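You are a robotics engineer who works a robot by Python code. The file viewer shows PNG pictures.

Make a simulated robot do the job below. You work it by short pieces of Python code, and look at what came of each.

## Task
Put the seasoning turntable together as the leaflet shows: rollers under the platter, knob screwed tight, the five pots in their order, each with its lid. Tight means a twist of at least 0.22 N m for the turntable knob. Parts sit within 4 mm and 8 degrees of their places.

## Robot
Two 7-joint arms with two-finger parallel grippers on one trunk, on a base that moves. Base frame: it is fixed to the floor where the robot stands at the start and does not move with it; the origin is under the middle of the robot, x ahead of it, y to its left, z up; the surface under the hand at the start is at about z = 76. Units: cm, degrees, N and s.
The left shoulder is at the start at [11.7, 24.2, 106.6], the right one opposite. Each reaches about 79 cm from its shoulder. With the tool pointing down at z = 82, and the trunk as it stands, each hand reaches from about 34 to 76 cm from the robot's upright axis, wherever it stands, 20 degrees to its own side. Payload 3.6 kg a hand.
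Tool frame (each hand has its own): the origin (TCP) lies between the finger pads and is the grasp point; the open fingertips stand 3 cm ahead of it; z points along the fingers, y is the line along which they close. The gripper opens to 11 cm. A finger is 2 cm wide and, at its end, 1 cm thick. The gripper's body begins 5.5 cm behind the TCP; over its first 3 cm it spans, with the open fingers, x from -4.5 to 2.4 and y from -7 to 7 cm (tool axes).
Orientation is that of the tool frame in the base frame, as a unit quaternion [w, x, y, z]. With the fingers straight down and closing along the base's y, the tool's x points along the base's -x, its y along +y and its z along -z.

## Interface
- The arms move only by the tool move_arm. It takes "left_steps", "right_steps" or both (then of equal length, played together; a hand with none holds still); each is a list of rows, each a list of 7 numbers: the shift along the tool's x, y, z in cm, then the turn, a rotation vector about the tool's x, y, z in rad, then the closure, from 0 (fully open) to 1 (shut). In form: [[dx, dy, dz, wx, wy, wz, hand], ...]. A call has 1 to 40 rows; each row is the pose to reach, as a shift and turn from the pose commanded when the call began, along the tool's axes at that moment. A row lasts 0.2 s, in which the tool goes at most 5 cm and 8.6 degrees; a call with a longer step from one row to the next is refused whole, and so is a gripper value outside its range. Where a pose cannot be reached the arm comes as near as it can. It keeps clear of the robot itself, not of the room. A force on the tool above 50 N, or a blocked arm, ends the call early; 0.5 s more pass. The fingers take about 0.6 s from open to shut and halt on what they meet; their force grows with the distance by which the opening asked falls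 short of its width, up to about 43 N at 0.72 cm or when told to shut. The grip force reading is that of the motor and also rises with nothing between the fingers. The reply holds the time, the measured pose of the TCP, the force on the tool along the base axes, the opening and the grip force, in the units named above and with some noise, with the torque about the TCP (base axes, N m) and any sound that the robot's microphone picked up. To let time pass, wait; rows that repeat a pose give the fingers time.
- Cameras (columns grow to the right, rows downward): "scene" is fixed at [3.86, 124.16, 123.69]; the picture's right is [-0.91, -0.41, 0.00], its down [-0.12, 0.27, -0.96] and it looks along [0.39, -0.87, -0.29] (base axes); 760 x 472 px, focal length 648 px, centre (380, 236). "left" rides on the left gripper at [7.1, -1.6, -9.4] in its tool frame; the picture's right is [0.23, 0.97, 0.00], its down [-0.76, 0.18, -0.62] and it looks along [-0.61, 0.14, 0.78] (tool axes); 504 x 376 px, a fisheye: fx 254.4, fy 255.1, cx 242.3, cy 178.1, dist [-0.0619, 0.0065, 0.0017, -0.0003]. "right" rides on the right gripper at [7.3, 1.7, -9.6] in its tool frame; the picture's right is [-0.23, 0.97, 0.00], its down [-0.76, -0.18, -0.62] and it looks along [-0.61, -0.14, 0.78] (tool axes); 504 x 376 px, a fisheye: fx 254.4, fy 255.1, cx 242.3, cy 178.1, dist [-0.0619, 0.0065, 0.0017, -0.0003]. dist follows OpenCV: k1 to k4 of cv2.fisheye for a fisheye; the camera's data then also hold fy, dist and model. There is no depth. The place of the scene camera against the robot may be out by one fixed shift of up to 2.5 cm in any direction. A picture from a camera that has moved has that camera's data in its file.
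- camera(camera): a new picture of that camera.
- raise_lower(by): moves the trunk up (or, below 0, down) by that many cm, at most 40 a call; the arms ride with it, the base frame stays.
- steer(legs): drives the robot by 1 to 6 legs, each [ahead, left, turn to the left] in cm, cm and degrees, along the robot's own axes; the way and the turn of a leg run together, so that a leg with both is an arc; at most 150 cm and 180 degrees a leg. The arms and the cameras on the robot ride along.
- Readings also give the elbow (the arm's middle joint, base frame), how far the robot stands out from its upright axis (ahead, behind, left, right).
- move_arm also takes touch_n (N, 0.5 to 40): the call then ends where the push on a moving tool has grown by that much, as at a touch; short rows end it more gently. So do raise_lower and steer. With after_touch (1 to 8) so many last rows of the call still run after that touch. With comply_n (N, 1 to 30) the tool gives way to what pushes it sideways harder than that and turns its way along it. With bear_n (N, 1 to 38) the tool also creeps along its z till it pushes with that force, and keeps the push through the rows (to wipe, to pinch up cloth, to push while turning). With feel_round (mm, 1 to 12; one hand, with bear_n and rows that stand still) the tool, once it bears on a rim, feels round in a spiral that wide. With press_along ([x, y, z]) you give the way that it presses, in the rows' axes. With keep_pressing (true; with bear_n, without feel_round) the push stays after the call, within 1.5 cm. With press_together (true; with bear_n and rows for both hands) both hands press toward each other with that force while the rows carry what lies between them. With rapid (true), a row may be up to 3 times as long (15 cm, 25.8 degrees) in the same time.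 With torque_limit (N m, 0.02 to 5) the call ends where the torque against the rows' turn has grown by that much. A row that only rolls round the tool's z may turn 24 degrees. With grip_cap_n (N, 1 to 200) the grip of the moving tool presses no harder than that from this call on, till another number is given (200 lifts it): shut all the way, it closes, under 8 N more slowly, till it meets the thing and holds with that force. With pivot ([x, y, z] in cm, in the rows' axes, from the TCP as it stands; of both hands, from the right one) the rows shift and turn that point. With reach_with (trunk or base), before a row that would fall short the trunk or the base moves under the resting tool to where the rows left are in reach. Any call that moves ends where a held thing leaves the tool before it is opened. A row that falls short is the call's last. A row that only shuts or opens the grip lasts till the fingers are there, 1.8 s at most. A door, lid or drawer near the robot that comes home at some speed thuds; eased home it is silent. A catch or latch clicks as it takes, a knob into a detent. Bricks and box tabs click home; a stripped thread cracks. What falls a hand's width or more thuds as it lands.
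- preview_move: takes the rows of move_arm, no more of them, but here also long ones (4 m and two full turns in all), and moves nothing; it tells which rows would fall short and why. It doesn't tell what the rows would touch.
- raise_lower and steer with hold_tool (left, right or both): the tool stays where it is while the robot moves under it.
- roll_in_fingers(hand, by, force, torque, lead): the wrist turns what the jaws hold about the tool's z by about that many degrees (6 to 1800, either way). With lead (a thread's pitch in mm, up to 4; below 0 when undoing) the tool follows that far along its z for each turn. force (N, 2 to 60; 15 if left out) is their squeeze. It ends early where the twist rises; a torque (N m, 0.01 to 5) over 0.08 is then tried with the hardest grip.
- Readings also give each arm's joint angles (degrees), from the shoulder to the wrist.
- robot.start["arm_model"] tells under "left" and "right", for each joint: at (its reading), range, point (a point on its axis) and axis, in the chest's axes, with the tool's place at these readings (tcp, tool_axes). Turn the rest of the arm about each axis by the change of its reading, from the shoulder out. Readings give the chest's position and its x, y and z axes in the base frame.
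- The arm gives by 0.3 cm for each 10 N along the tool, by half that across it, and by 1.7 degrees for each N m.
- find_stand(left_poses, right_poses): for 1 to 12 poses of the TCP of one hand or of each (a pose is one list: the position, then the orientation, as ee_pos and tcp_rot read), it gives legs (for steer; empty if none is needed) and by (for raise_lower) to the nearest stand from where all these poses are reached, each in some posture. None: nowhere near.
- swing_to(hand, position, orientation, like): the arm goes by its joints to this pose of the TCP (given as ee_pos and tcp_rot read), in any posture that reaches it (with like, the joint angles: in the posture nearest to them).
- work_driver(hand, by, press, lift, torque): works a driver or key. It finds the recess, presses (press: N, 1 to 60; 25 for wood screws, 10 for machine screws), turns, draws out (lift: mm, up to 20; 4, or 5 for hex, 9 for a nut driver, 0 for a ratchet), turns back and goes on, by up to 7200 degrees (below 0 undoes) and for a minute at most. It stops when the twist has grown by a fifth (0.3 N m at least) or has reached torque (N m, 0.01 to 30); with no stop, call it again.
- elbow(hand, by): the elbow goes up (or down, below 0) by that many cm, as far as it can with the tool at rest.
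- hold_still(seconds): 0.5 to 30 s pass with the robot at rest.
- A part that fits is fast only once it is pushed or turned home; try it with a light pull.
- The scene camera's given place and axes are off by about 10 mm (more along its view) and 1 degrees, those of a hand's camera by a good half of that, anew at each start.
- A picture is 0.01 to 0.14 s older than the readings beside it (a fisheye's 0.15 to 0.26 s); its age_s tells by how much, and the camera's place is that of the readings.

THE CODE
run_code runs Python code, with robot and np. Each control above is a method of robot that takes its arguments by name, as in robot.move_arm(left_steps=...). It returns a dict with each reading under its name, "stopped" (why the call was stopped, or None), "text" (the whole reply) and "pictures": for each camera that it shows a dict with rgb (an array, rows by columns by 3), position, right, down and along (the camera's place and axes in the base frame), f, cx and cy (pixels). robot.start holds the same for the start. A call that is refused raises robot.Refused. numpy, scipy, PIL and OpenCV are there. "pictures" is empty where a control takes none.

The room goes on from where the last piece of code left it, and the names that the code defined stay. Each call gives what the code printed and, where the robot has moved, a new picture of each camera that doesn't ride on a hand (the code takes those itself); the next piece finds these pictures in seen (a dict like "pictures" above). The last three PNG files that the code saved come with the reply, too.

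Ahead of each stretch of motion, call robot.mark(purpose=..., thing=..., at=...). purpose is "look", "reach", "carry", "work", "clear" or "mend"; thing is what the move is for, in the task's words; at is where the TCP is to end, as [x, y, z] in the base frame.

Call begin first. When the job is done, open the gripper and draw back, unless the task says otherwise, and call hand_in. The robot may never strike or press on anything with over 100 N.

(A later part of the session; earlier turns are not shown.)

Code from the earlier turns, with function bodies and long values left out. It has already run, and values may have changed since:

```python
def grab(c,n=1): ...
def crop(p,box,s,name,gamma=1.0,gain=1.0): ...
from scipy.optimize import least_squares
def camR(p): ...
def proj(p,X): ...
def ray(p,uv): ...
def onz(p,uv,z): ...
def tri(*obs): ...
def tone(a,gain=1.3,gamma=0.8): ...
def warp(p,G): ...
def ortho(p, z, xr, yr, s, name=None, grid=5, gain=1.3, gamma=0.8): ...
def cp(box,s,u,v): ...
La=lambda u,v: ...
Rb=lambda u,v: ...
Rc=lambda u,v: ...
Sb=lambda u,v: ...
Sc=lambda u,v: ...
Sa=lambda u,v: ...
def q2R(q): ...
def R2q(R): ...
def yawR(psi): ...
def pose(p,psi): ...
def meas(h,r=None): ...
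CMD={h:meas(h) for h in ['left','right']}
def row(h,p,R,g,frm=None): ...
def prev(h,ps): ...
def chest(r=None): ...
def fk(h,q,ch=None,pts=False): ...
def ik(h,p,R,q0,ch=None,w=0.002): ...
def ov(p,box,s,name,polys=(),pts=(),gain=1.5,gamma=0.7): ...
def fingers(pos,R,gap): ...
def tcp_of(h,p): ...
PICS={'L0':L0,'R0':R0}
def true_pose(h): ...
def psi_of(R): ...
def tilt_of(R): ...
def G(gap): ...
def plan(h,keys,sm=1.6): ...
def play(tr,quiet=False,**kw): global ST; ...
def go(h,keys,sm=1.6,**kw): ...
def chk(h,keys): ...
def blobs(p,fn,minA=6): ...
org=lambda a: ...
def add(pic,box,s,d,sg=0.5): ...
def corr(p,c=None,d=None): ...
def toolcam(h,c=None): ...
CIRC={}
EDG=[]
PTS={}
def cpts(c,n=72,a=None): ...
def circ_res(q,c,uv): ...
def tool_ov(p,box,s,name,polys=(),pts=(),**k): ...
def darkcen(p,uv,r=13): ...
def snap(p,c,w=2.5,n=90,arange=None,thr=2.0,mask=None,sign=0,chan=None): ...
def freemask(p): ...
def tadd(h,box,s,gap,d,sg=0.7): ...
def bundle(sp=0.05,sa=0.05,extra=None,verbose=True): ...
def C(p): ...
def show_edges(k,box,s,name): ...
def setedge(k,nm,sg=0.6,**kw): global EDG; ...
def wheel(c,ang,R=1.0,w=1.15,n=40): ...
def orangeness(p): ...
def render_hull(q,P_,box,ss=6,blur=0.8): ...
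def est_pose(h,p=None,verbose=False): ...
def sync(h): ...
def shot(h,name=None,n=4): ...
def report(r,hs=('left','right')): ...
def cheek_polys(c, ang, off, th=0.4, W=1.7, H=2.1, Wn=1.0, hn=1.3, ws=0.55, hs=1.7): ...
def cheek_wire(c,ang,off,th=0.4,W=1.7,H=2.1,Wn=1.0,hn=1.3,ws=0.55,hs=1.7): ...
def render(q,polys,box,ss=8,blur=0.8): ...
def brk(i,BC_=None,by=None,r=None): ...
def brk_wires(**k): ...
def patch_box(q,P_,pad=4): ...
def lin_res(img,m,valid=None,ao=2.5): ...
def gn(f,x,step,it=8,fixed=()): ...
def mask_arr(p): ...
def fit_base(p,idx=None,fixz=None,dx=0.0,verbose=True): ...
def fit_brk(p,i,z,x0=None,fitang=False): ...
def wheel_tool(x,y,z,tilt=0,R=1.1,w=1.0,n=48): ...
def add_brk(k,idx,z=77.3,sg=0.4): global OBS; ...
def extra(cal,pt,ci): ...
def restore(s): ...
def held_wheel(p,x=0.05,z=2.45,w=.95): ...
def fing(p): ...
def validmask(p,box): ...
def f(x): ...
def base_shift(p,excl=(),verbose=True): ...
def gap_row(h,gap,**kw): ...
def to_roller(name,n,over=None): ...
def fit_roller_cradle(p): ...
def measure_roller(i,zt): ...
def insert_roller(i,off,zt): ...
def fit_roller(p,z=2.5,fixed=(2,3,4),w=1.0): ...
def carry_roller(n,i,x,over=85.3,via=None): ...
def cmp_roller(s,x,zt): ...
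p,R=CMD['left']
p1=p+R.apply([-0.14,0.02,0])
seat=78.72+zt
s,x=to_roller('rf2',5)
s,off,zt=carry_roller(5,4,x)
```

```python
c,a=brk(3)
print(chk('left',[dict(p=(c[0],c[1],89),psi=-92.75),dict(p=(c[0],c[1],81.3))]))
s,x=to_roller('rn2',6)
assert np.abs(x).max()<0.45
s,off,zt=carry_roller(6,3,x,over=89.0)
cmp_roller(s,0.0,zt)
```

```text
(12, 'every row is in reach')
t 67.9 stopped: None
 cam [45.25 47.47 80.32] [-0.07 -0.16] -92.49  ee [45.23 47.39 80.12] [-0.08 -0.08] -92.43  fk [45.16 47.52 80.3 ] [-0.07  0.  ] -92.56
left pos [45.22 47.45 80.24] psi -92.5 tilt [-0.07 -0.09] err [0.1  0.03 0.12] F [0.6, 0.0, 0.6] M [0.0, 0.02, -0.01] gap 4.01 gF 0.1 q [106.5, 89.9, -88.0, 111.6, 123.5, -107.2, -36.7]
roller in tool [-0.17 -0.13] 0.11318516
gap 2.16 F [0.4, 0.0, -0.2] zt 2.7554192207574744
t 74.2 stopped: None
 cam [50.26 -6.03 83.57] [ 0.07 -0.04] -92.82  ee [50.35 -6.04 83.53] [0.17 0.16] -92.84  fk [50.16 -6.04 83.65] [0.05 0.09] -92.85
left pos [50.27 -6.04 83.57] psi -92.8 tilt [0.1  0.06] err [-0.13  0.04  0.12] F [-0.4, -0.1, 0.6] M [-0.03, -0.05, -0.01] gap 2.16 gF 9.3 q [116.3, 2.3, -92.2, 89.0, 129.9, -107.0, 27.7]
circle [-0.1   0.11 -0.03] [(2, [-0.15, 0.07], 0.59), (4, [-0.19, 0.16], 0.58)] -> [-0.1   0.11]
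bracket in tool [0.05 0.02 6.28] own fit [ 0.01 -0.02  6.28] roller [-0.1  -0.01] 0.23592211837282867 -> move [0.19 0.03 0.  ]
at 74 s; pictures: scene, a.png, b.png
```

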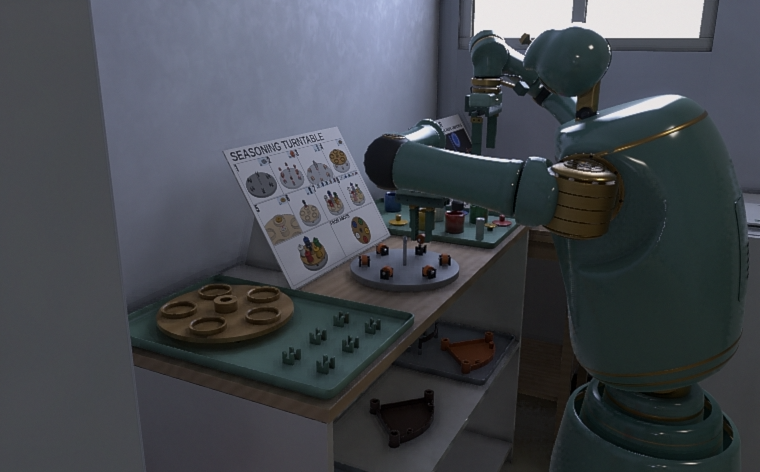

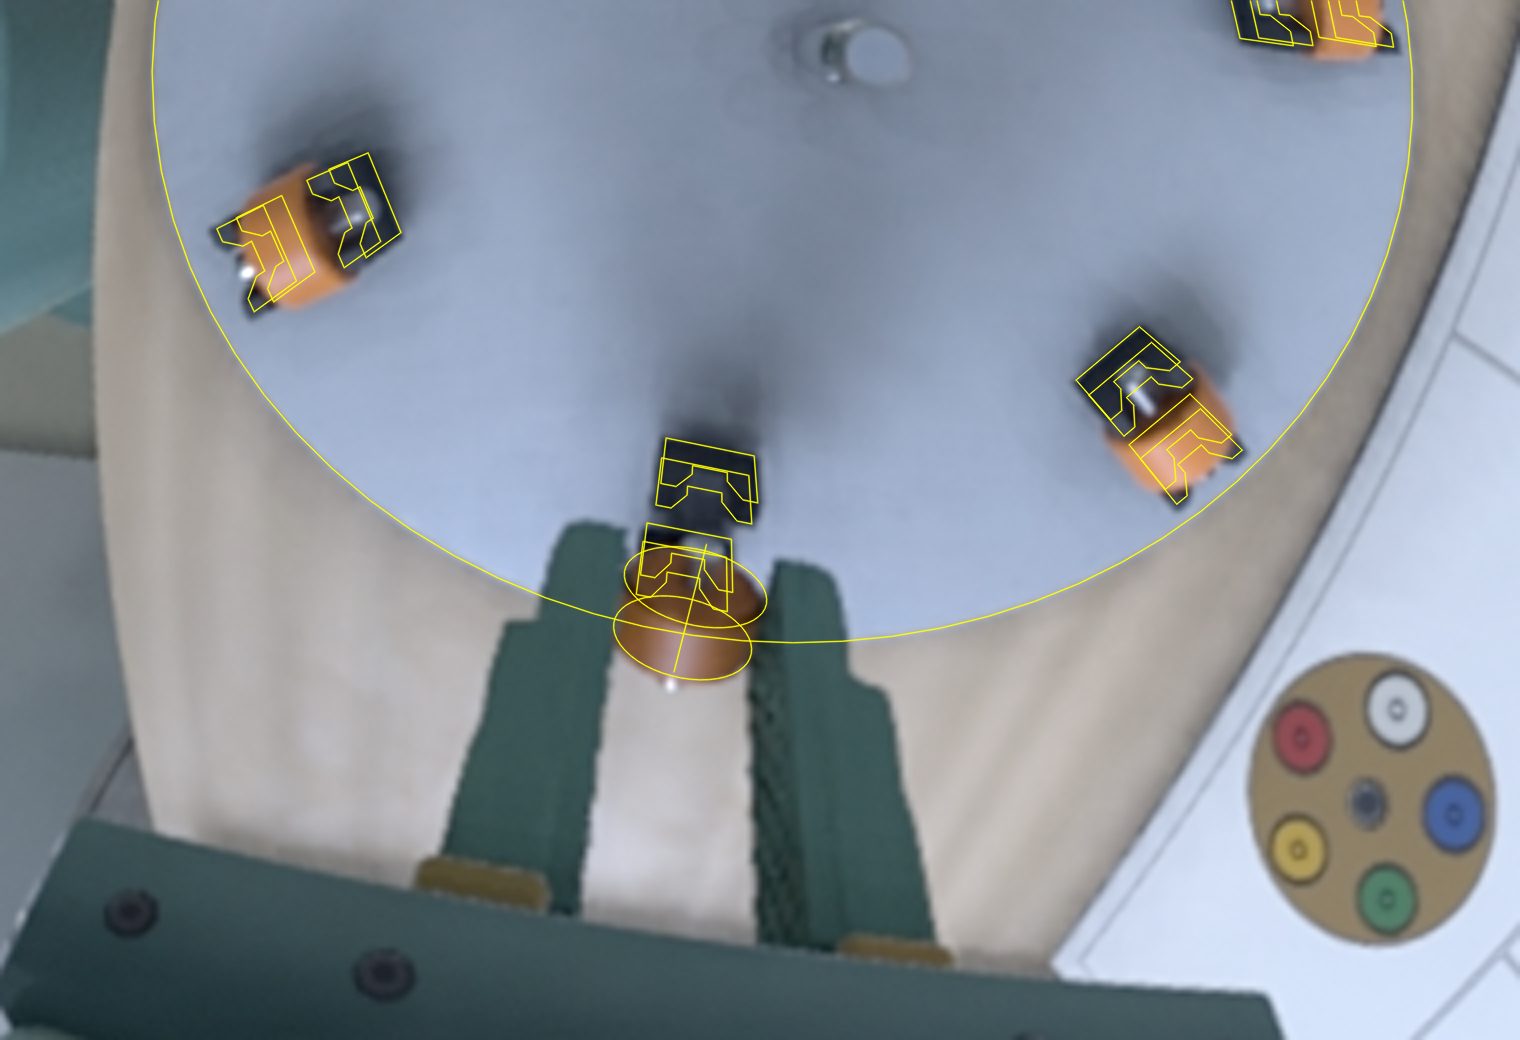

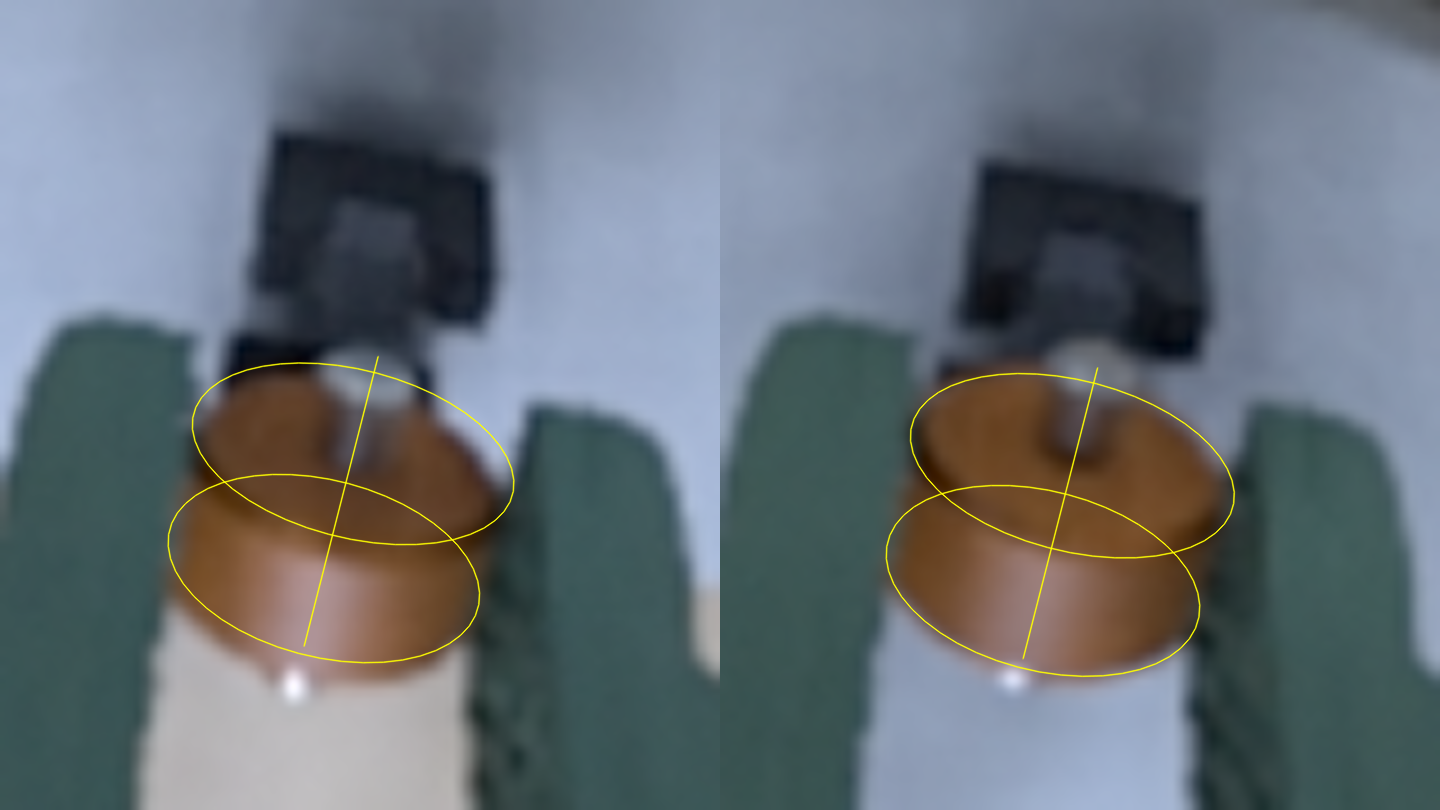

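```python
PICS['L11']=s
dz=insert_roller(3,np.array([0.12,0.01,0]),2.72)
```

```text
t 76.6 stopped: stopped in row 10 (left hand): the force on the tool changed by as much as was asked; the commanded pose now lies on the row's line, as far along as the tool got
 cam [50.4  -5.85 81.53] [0.11 0.04] -92.79  ee [50.44 -5.95 81.57] [0.17 0.32] -92.84  fk [50.25 -5.94 81.58] [0.12 0.15] -92.75
left pos [50.38 -5.91 81.56] psi -92.8 tilt [0.14 0.17] err [-0.04  0.05  0.59] F [0.8, 1.5, -0.3] M [0.08, -0.02, 0.04] gap 2.16 gF 9.0 q [113.9, 2.4, -93.2, 89.2, 126.7, -105.5, 27.2]
{'stopped in row 10 (left hand)': "the force on the tool changed by as much as was asked; the commanded pose now lies on the row's line, as far along as the tool got"}
above seat 0.11696488708815878
at 77 s; pictures: scene, a.png
```

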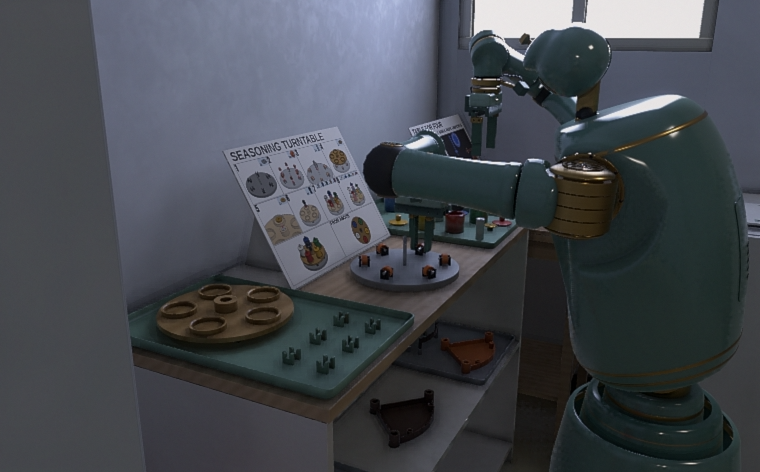

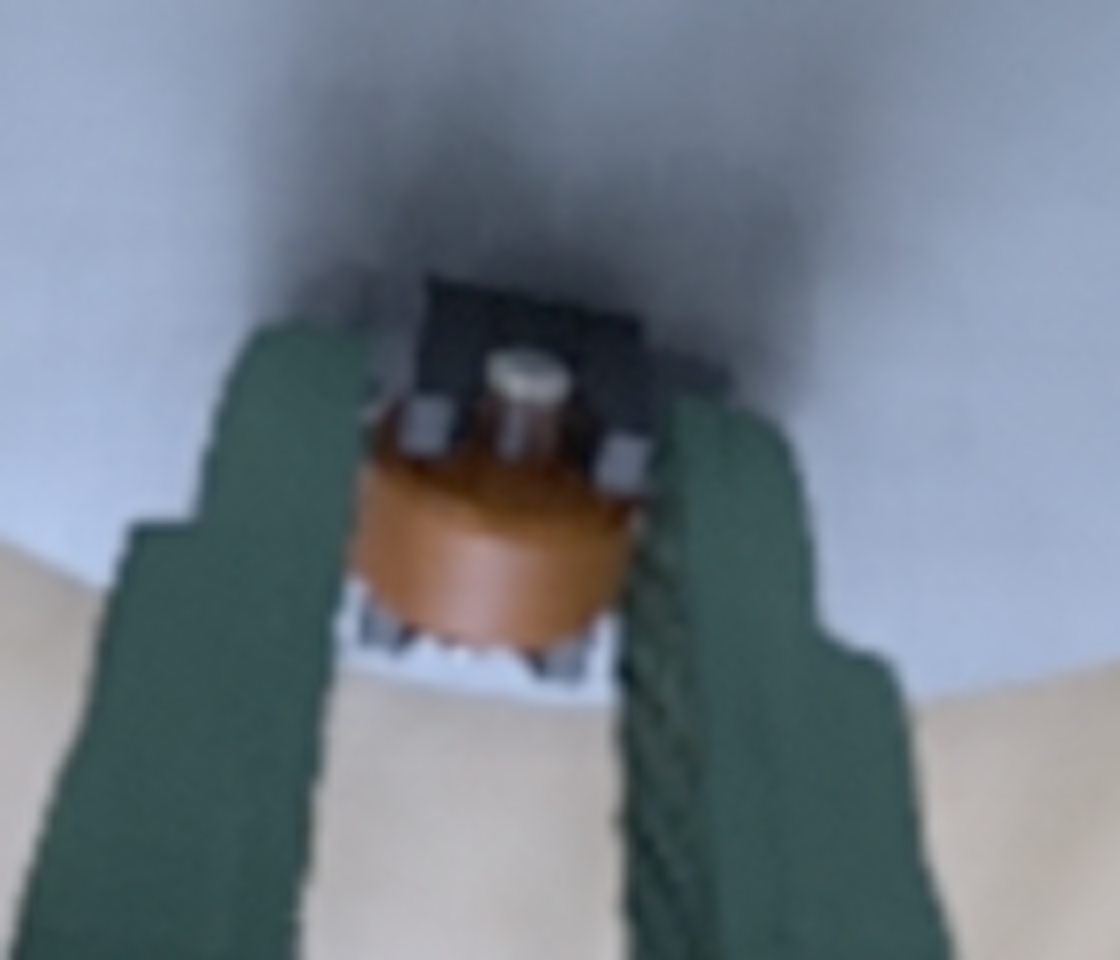

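```python
p,R=CMD['left']
robot.mark(purpose='clear',thing='roller 6',at=[p[0],p[1],88.6])
gap_row('left',3.8,quiet=True)
sync('right')
kl=[dict(p=(p[0],p[1],88.3),v=14),dict(p=(52.5,9,89),psi=-65,v=22),dict(p=(69.4,38.7,87.5),psi=-3,gap=6.0,v=22)]
kr=[dict(p=(42.64,-26.2,87.5),psi=-20,gap=4.2,v=6)]
tr={'left':plan('left',kl,1.4),'right':plan('right',kr,1.6)}
n=max(map(len,tr.values())); print(n,robot.preview_move(**{h+'_steps':[row(h,*x) for x in v+[v[-1]]*(n-len(v))] for h,v in tr.items()})['text'])
robot.mark(purpose='reach',thing='sleeve (right hand), platter (left hand)',at=[42.64,-26.2,87.5])
r=play(tr)
R5=shot('right','R5',8); L12=shot('left','L12',8)
crop(R5,(0,0,504,376),3,'a.png',0.8,1.3); crop(L12,(0,0,504,376),3,'b.png',0.8,1.3)
S4=grab('scene',10); S4['h']='scene'; crop(S4,(340,175,540,300),7,'c.png',0.8,1.3)
```

```text
16 every row is in reach
t 81.9 stopped: None
 cam [69.61 38.65 87.37] [-0.19  0.03] -3.15  ee [69.61 38.79 87.26] [-0.35 -0.11] -3.09  fk [69.41 38.71 87.36] [-0.37  0.03] -3.15
left pos [69.56 38.72 87.33] psi -3.1 tilt [-0.29 -0.02] err [ 0.16  0.02 -0.17] F [-0.4, 0.0, 0.3] M [0.02, 0.0, 0.01] gap 5.93 gF 0.1 q [121.9, 36.6, -103.0, 46.7, 137.8, -112.7, 43.0]
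 cam [ 42.61 -26.17  87.81] [-0.04 -0.27] -20.02  ee [ 42.59 -26.19  87.61] [-0.15 -0.21] -20.04  fk [ 42.41 -26.13  87.76] [-0.17 -0.19] -19.93
right pos [ 42.56 -26.17  87.72] psi -20.0 tilt [-0.11 -0.22] err [-0.08  0.03  0.22] F [0.6, 0.1, 0.3] M [0.02, 0.04, 0.01] gap 4.21 gF 0.1 q [122.7, 66.3, -89.0, 133.9, -117.4, 117.6, -131.4]
at 82 s; pictures: scene, a.png, b.png, c.png
```

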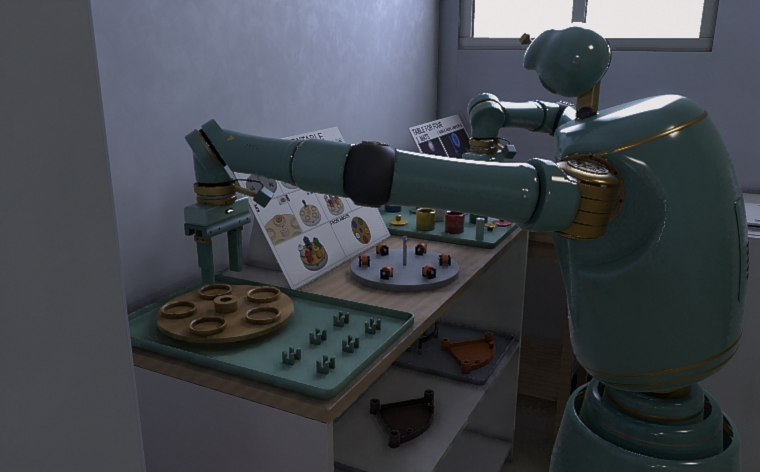

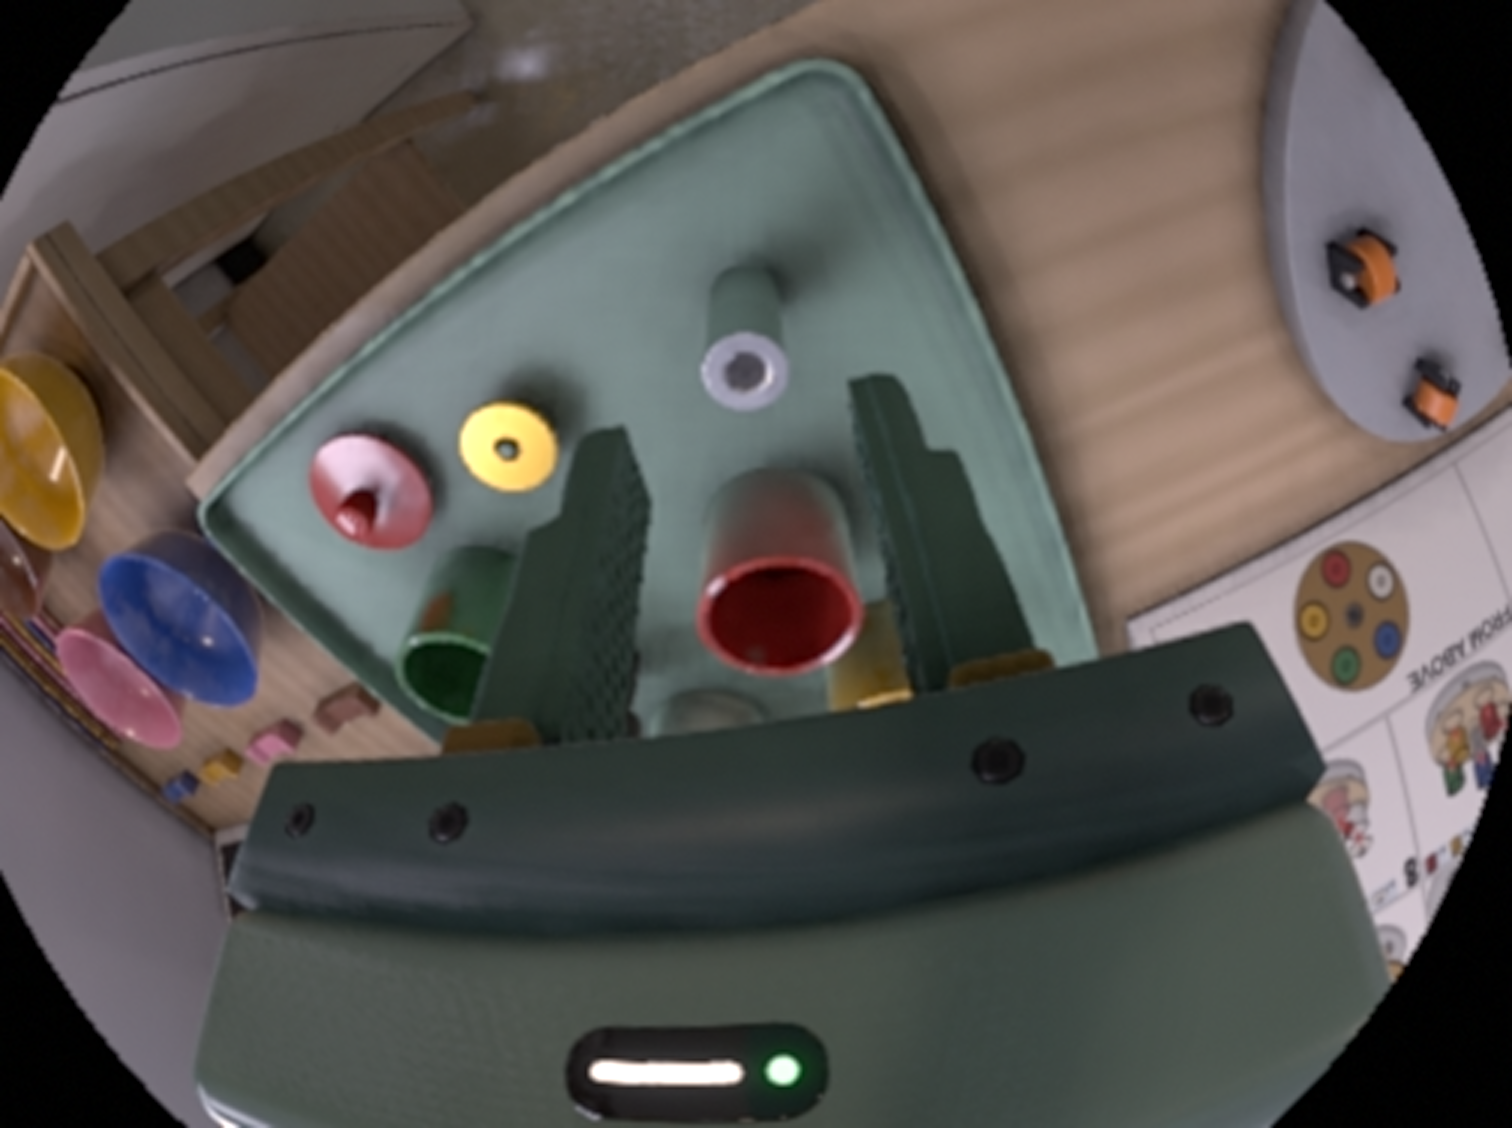

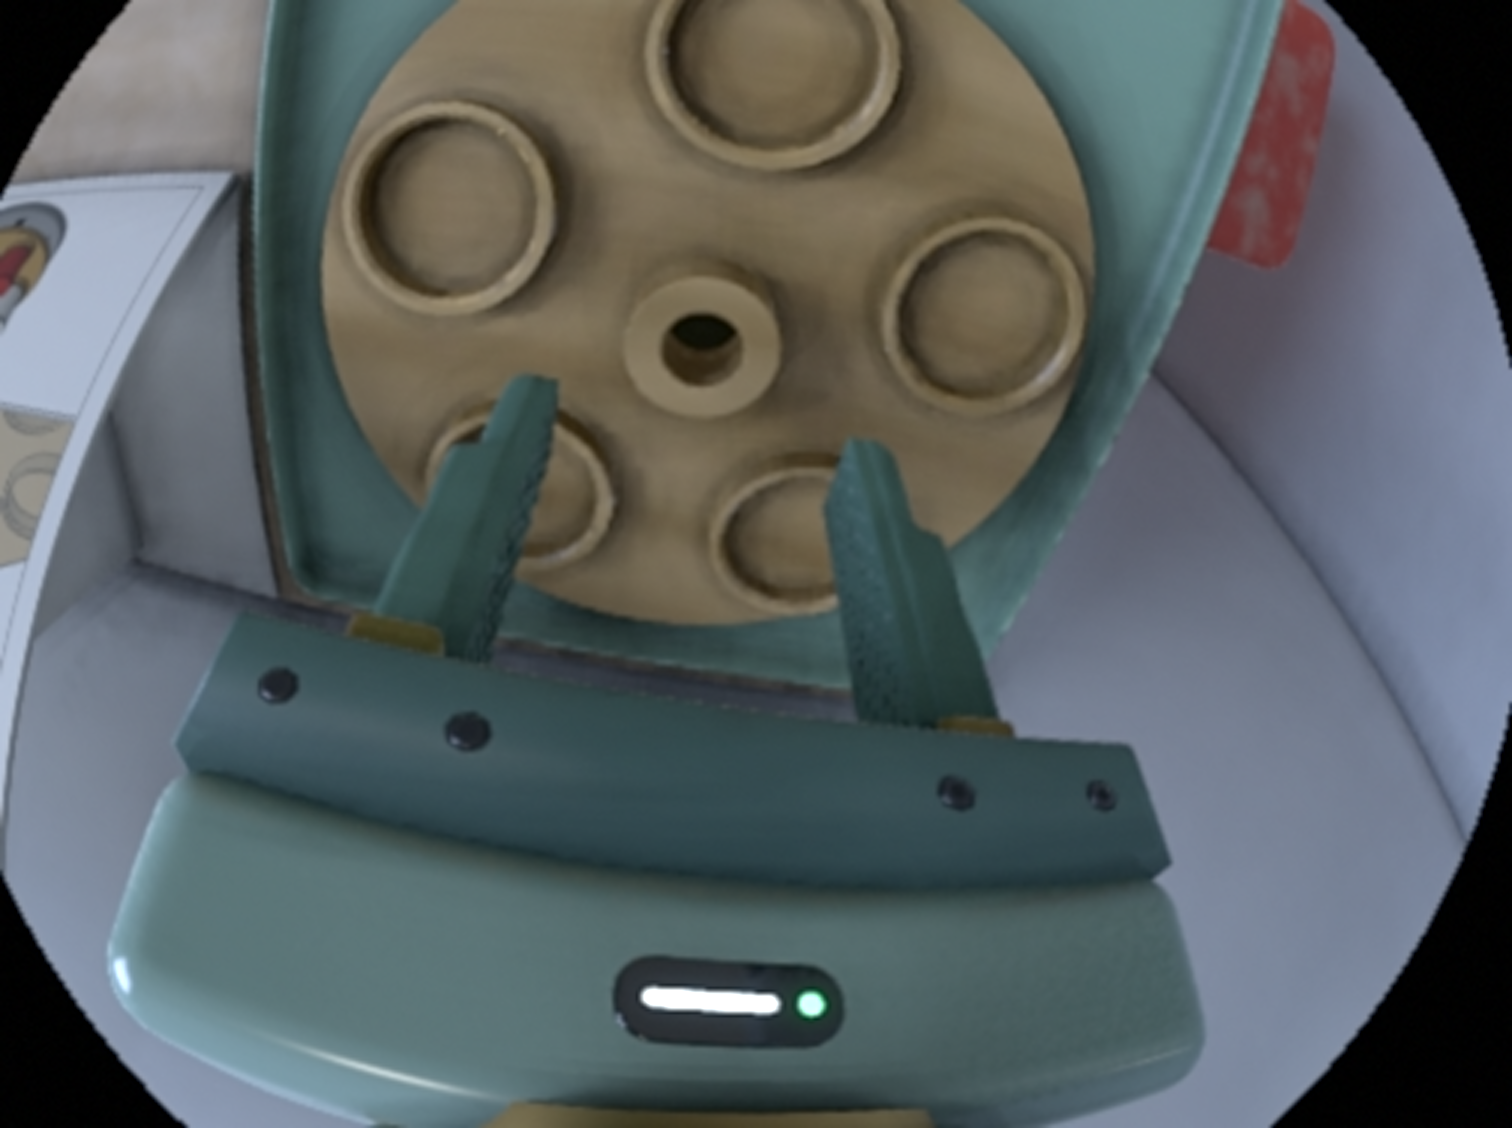

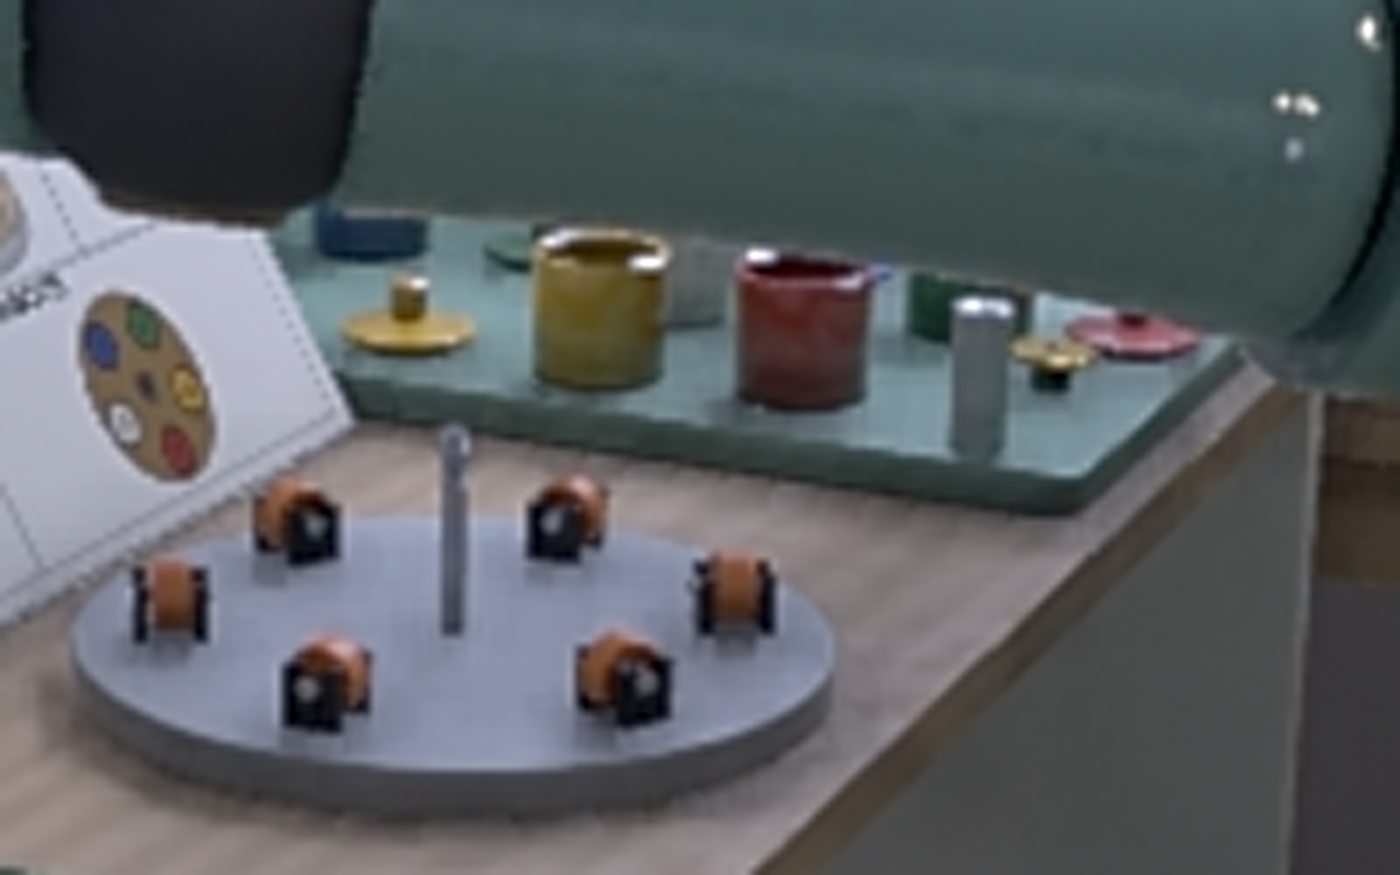

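```python
add('R5',(0,0),3,dict(slv=(745,371),wash=(508,447),redp=(780,616),BR=(1128,621),fr=(1336,568),fy=(1314,621),fg=(1346,663),fb=(1386,641),fw=(1381,580),fc=(1354,614)))
add('L12',(0,0),3,dict(hub=(701,348),BL=(236,172)))
add('L11',(60,0),4,dict(fr=(1301,738),fy=(1298,849),fg=(1387,899),fb=(1454,815),fw=(1397,709),fc=(1367,803),BR=(1052,965),postt=(877,53)),0.6)
add('L1',(75,0),8,dict(postt=(407,764))); add('S0',(345,230),12,dict(postt=(722,72)),0.8); add('R1',(335,35),9,dict(postt=(778,777)),0.8)
tadd('right',(0,0),3,4.21,{'-f':(624,427),'-r':(651,498),'+f':(849,382)})
tadd('left',(0,0),3,5.93,{'-f':(557,380),'+f':(847,439),'+r':(825,500)})
CIRC['slvo']=np.r_[PTS['slv'],0.9]; CIRC['washo']=np.r_[PTS['wash'],1.6]; CIRC['redo']=np.r_[PTS['redp'],2.35]; CIRC['hubo']=np.r_[CIRC['hubh'][:3],2.0]
sd=bundle(sp=0.07,sa=0.08,extra=extra,verbose=False)
CIRC['slvo'][:3]=PTS['slv']; CIRC['washo'][:3]=PTS['wash']; CIRC['redo'][:3]=PTS['redp']
setedge('L12','plat',w=2.5,n=60,chan=(-1,0,0.5),thr=4); setedge('L12','hubh',w=2,n=16,chan=(1,0,0),thr=4); setedge('L12','hubo',w=2,n=20,chan=(-1,0,0),thr=3)
setedge('L11','base',w=2.0,n=60,chan=(1,0,-1),thr=3)
for k in ['R0','R1','R5']:
    setedge(k,'slvo',w=1.5,n=16,chan=(-1,0,0),thr=5); setedge(k,'washo',w=1.8,n=16,chan=(-1,0,0.5),thr=5); setedge(k,'redo',w=1.8,n=14,arange=(-90,90),chan=(-1,1,0),thr=5)
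sd=bundle(sp=0.07,sa=0.08,extra=extra)
for k in CIRC: print(k,CIRC[k],sd[3][k])
for k in ['postb','postt','slv','wash','redp','hub']: print(k,PTS[k],sd[2][k])
show_edges('R5',(140,80,300,230),8,'a.png'); show_edges('L12',(90,0,380,220),5,'b.png')
```

```text
cost 152.3384095914905 1112
left [ 0.44 -0.23 -1.41 -0.32  0.55  0.15] sd [0.02 0.04 0.09 0.09 0.08 0.06] tool pos [  8.26  -1.45 -10.37]
right [-0.25 -0.2  -0.22  0.03 -0.3  -0.06] sd [0.02 0.04 0.08 0.11 0.09 0.06] tool pos [ 7.61  1.52 -9.64]
scene [ 1.56  0.37  1.43  0.11  0.2  -0.21] sd [0.24 0.22 0.24 0.09 0.1  0.1 ] tool pos 
('R1', 'BL', [-1.1, -0.4])
('S0', 'BL', [0.6, 1.3])
('S0', 'rf0', [-0.0, -1.1])
('S0', 'rn0', [-0.3, -1.1])
('L0', 'base', 55, 'mean -0.09 rms 0.28')
('L1', 'base', 54, 'mean -0.05 rms 0.31')
('R0', 'base', 43, 'mean -0.01 rms 0.22')
('R1', 'base', 38, 'mean 0.03 rms 0.27')
('S0', 'base', 55, 'mean 0.10 rms 0.18')
('L0', 'plat', 24, 'mean -0.16 rms 0.21')
('L1', 'plat', 14, 'mean -0.01 rms 0.26')
('L2', 'plat', 47, 'mean 0.03 rms 0.22')
('S0', 'plat', 35, 'mean 0.03 rms 0.32')
('L2', 'hubh', 12, 'mean 0.11 rms 0.22')
('S0', 'hubh', 12, 'mean 0.16 rms 0.16')
('L5', 'base', 56, 'mean 0.02 rms 0.54')
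('L12', 'plat', 34, 'mean 0.03 rms 0.36')
('L12', 'hubh', 16, 'mean -0.08 rms 0.10')
('L12', 'hubo', 20, 'mean 0.01 rms 0.20')
('L11', 'base', 28, 'mean 0.01 rms 0.12')
('R0', 'slvo', 16, 'mean 0.13 rms 0.32')
('R0', 'washo', 16, 'mean -0.01 rms 0.15')
('R0', 'redo', 10, 'mean -0.07 rms 0.11')
('R1', 'slvo', 16, 'mean 0.09 rms 0.68')
('R1', 'washo', 16, 'mean 0.04 rms 0.14')
('R1', 'redo', 6, 'mean 0.10 rms 0.16')
('R5', 'slvo', 8, 'mean -0.11 rms 0.22')
('R5', 'washo', 14, 'mean -0.03 rms 0.10')
('left', '+r', array([0.2, 1.4]))
('left', '-r', array([-0.3, -1.8]))
('right', '-f', array([3. , 1.4]))
('right', '-r', array([0.5, 0.8]))
('left', '-f', array([0.8, 0.3]))
('left', '+f', array([ 0.9, -0.3]))
('left', '+r', array([-0.5,  2.4]))
L0 [-0.08 -0.02 -0.11  0.02 -0.02 -0.02]
L1 [ 0.04 -0.07  0.2   0.02  0.09  0.01]
L11 [ 0.04  0.06  0.01 -0.03  0.05 -0.03]
L12 [-0.01  0.03 -0.01 -0.01 -0.03 -0.01]
L2 [-0.02 -0.11  0.01  0.02 -0.08  0.1 ]
L3 [-0.02  0.04 -0.01 -0.01 -0.01  0.  ]
L5 [ 0.05 -0.07 -0.1   0.03 -0.02 -0.02]
R0 [-0.01 -0.04 -0.11  0.03 -0.    0.  ]
R1 [ 0.01  0.05  0.08 -0.02 -0.06  0.04]
R5 [-0.03  0.02  0.02 -0.03  0.01 -0.02]
S0 [ 0.  0.  0.  0.  0. -0.]
base [50.78  2.43 77.35 11.47] [0.04 0.04 0.09 0.01]
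plat [69.37 38.67 78.18 11.55] [0.06 0.06 0.1  0.03]
hubh [69.38 38.67 80.02  1.04] [0.06 0.06 0.1  0.01]
slvo [ 42.54 -26.22  81.56   0.96] [0.12 0.09 0.34 0.02]
washo [ 42.16 -34.59  78.06   1.57] [0.08 0.12 0.22 0.02]
redo [ 50.14 -29.76  81.28   2.52] [0.6  0.32 1.18 0.08]
hubo [67.36 38.43 84.39  1.5 ] [0.05 0.05 0.02 0.01]
postb [50.79  2.53 77.47] [0.06 0.07 0.12]
postt [50.76  2.44 83.85] [0.05 0.05 0.14]
slv [ 42.6  -26.22  81.46] [0.07 0.07 0.15]
wash [ 42.23 -34.69  77.77] [0.08 0.12 0.19]
redp [ 50.12 -29.74  81.12] [0.1  0.09 0.15]
hub [69.34 38.65 79.97] [0.08 0.06 0.12]
at 82 s; pictures: a.png, b.png
```

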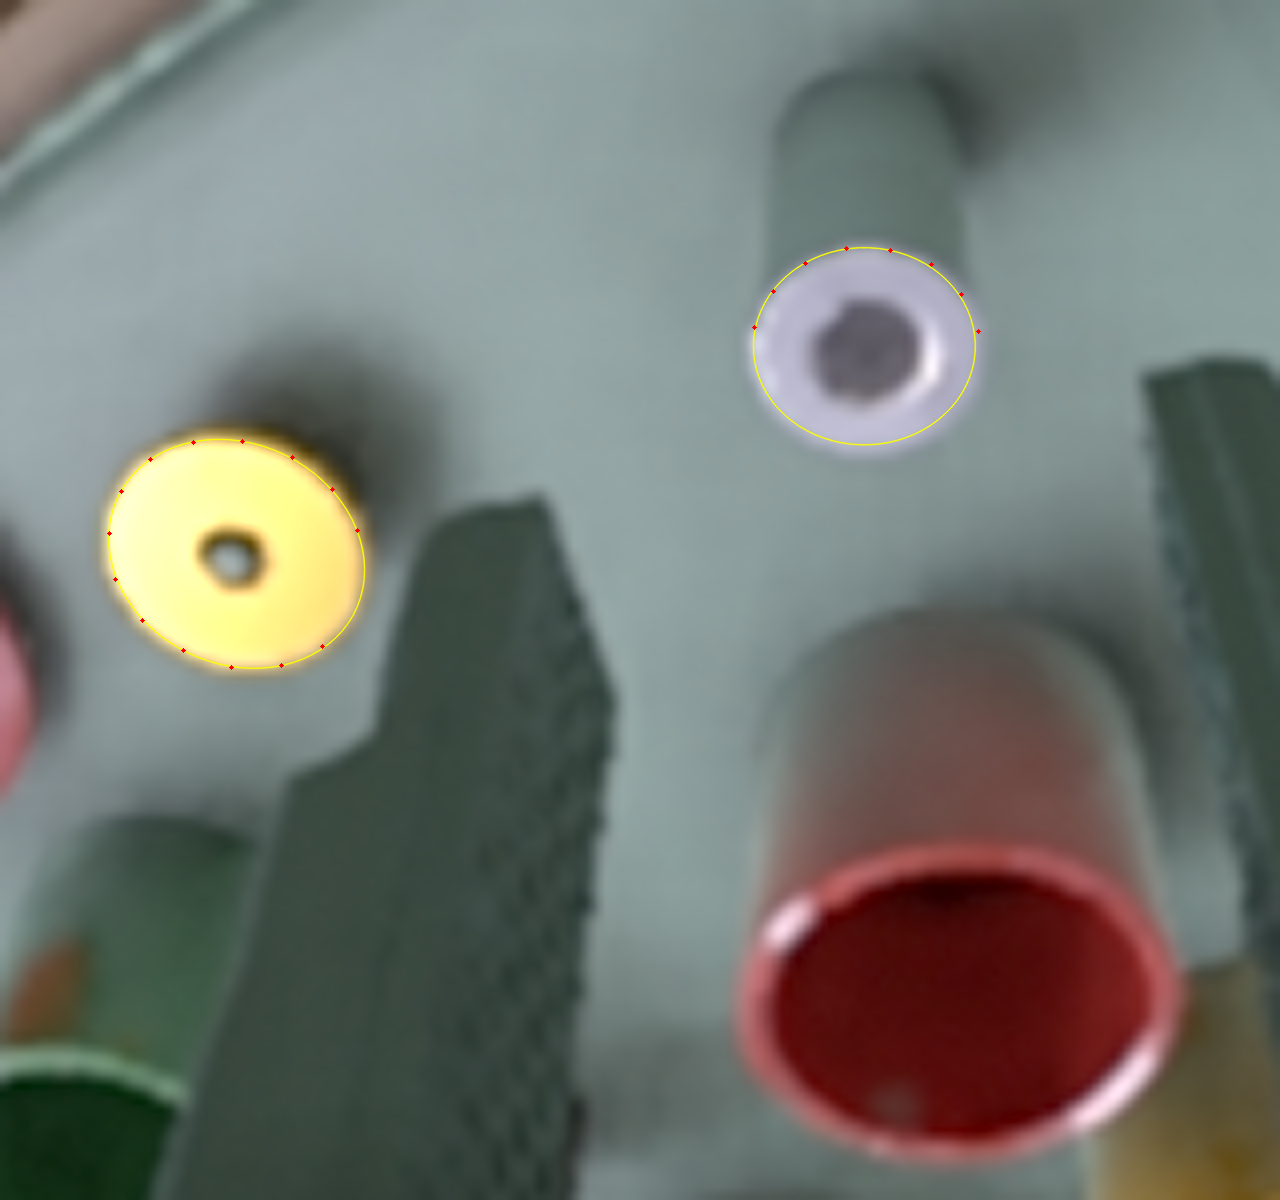

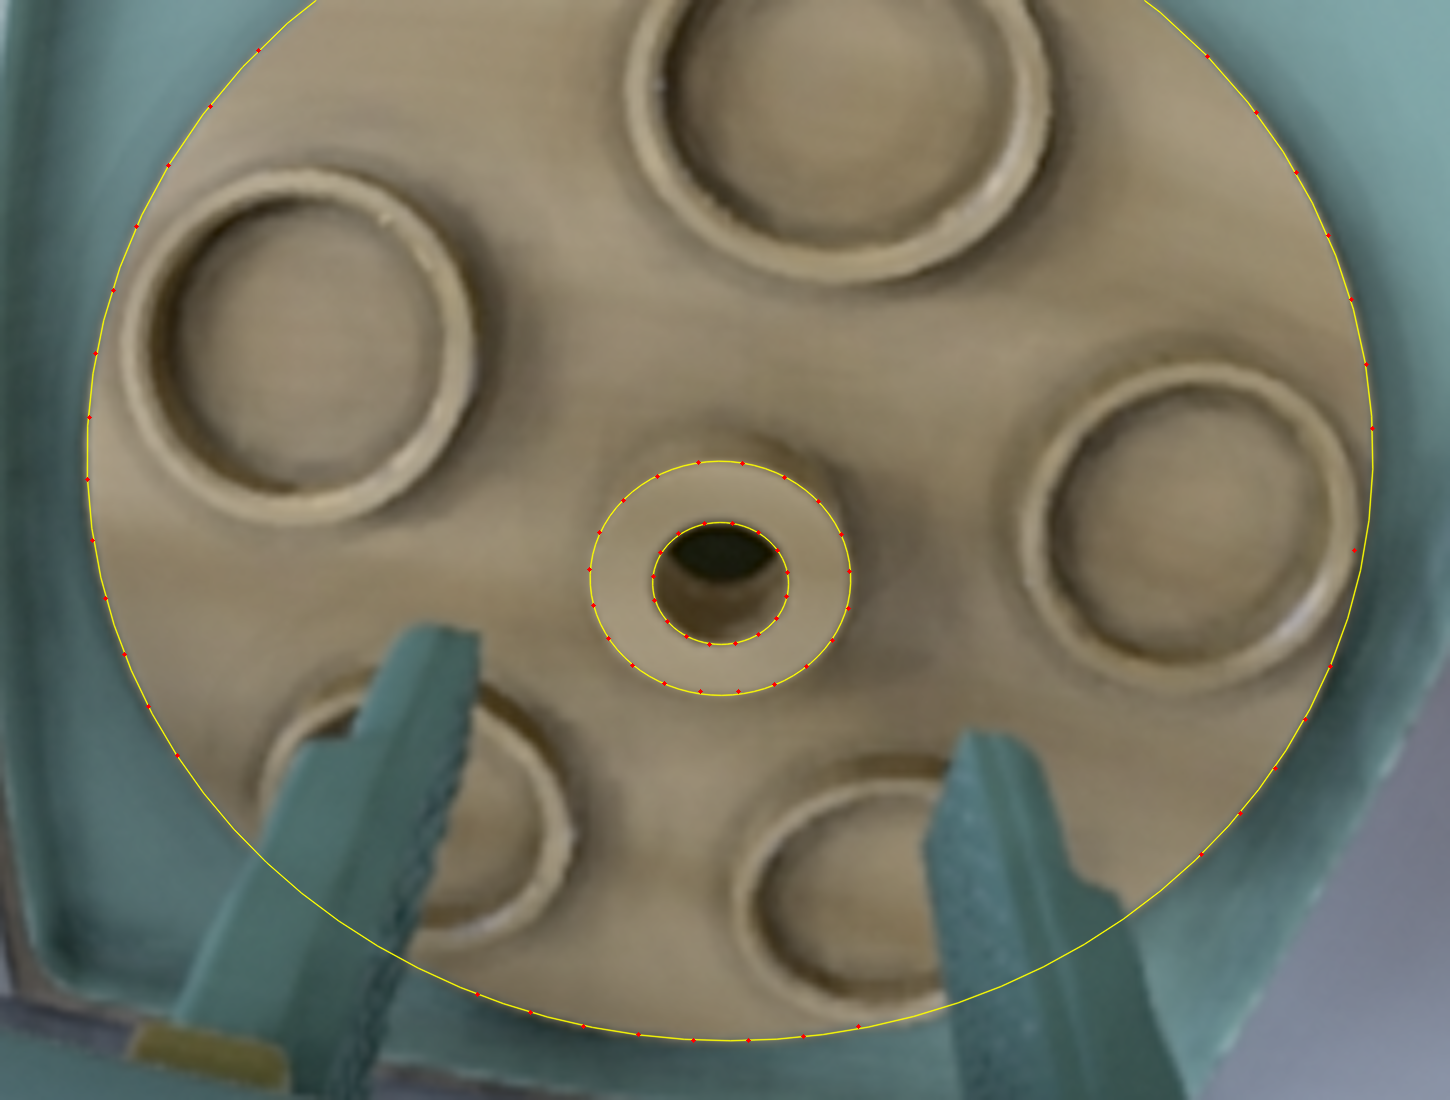

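```python
EDG=[e for e in EDG if e[1] not in('hubo','redo')]
sync('right')
robot.mark(purpose='reach',thing='sleeve',at=[42.6,-26.22,81.8])
r=go('right',[dict(p=(42.6,-26.22,81.8),v=9)])
R6=shot('right','R6',5)
def fit_circle(p,c,fix=(2,),w=2.0,its=2,**kw):
    c=np.array(c,float); q=C(p); free=[i for i in range(4) if i not in fix]
    for it in range(its):
        uv=snap(p,c,w=w if it==0 else min(w,1.6),**kw)
        def f(x):
            cc=c.copy(); cc[free]=x; return circ_res(q,cc,uv)
        s=least_squares(f,c[free],loss='soft_l1',f_scale=.3); c[free]=s.x
    return c,len(uv),round(float(np.median(np.abs(s.fun))),2)
def intool(p,X): a,R=p['tcp']; return R.inv().apply(np.asarray(X)[:3]-a)
c,n,e=fit_circle(R6,[42.6,-26.22,81.46,0.96],w=3,n=30,chan=(-1,0,-1),thr=5); print(c,n,e,intool(R6,c))
ov(C(R6),(180,90,330,230),8,'a.png',[cpts(c),cpts([c[0],c[1],76.2,.95])]+fing(R6))
```

```text
t 83.3 stopped: None
 cam [ 42.57 -26.13  81.67] [-0.15 -0.19] -19.97  ee [ 42.67 -26.23  81.64] [-0.15 -0.21] -20.04  fk [ 42.49 -26.21  81.71] [-0.24 -0.2 ] -19.97
right pos [ 42.59 -26.19  81.67] psi -20.0 tilt [-0.17 -0.2 ] err [-0.01  0.03 -0.13] F [-0.2, -0.9, 0.4] M [0.02, -0.01, -0.03] gap 4.21 gF 0.1 q [113.9, 67.1, -92.7, 135.3, -123.6, 109.0, -126.9]
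[ 42.54 -26.12  81.46   0.98] 30 0.09 [0.06 0.05 0.21]
at 83 s; pictures: scene, a.png
```

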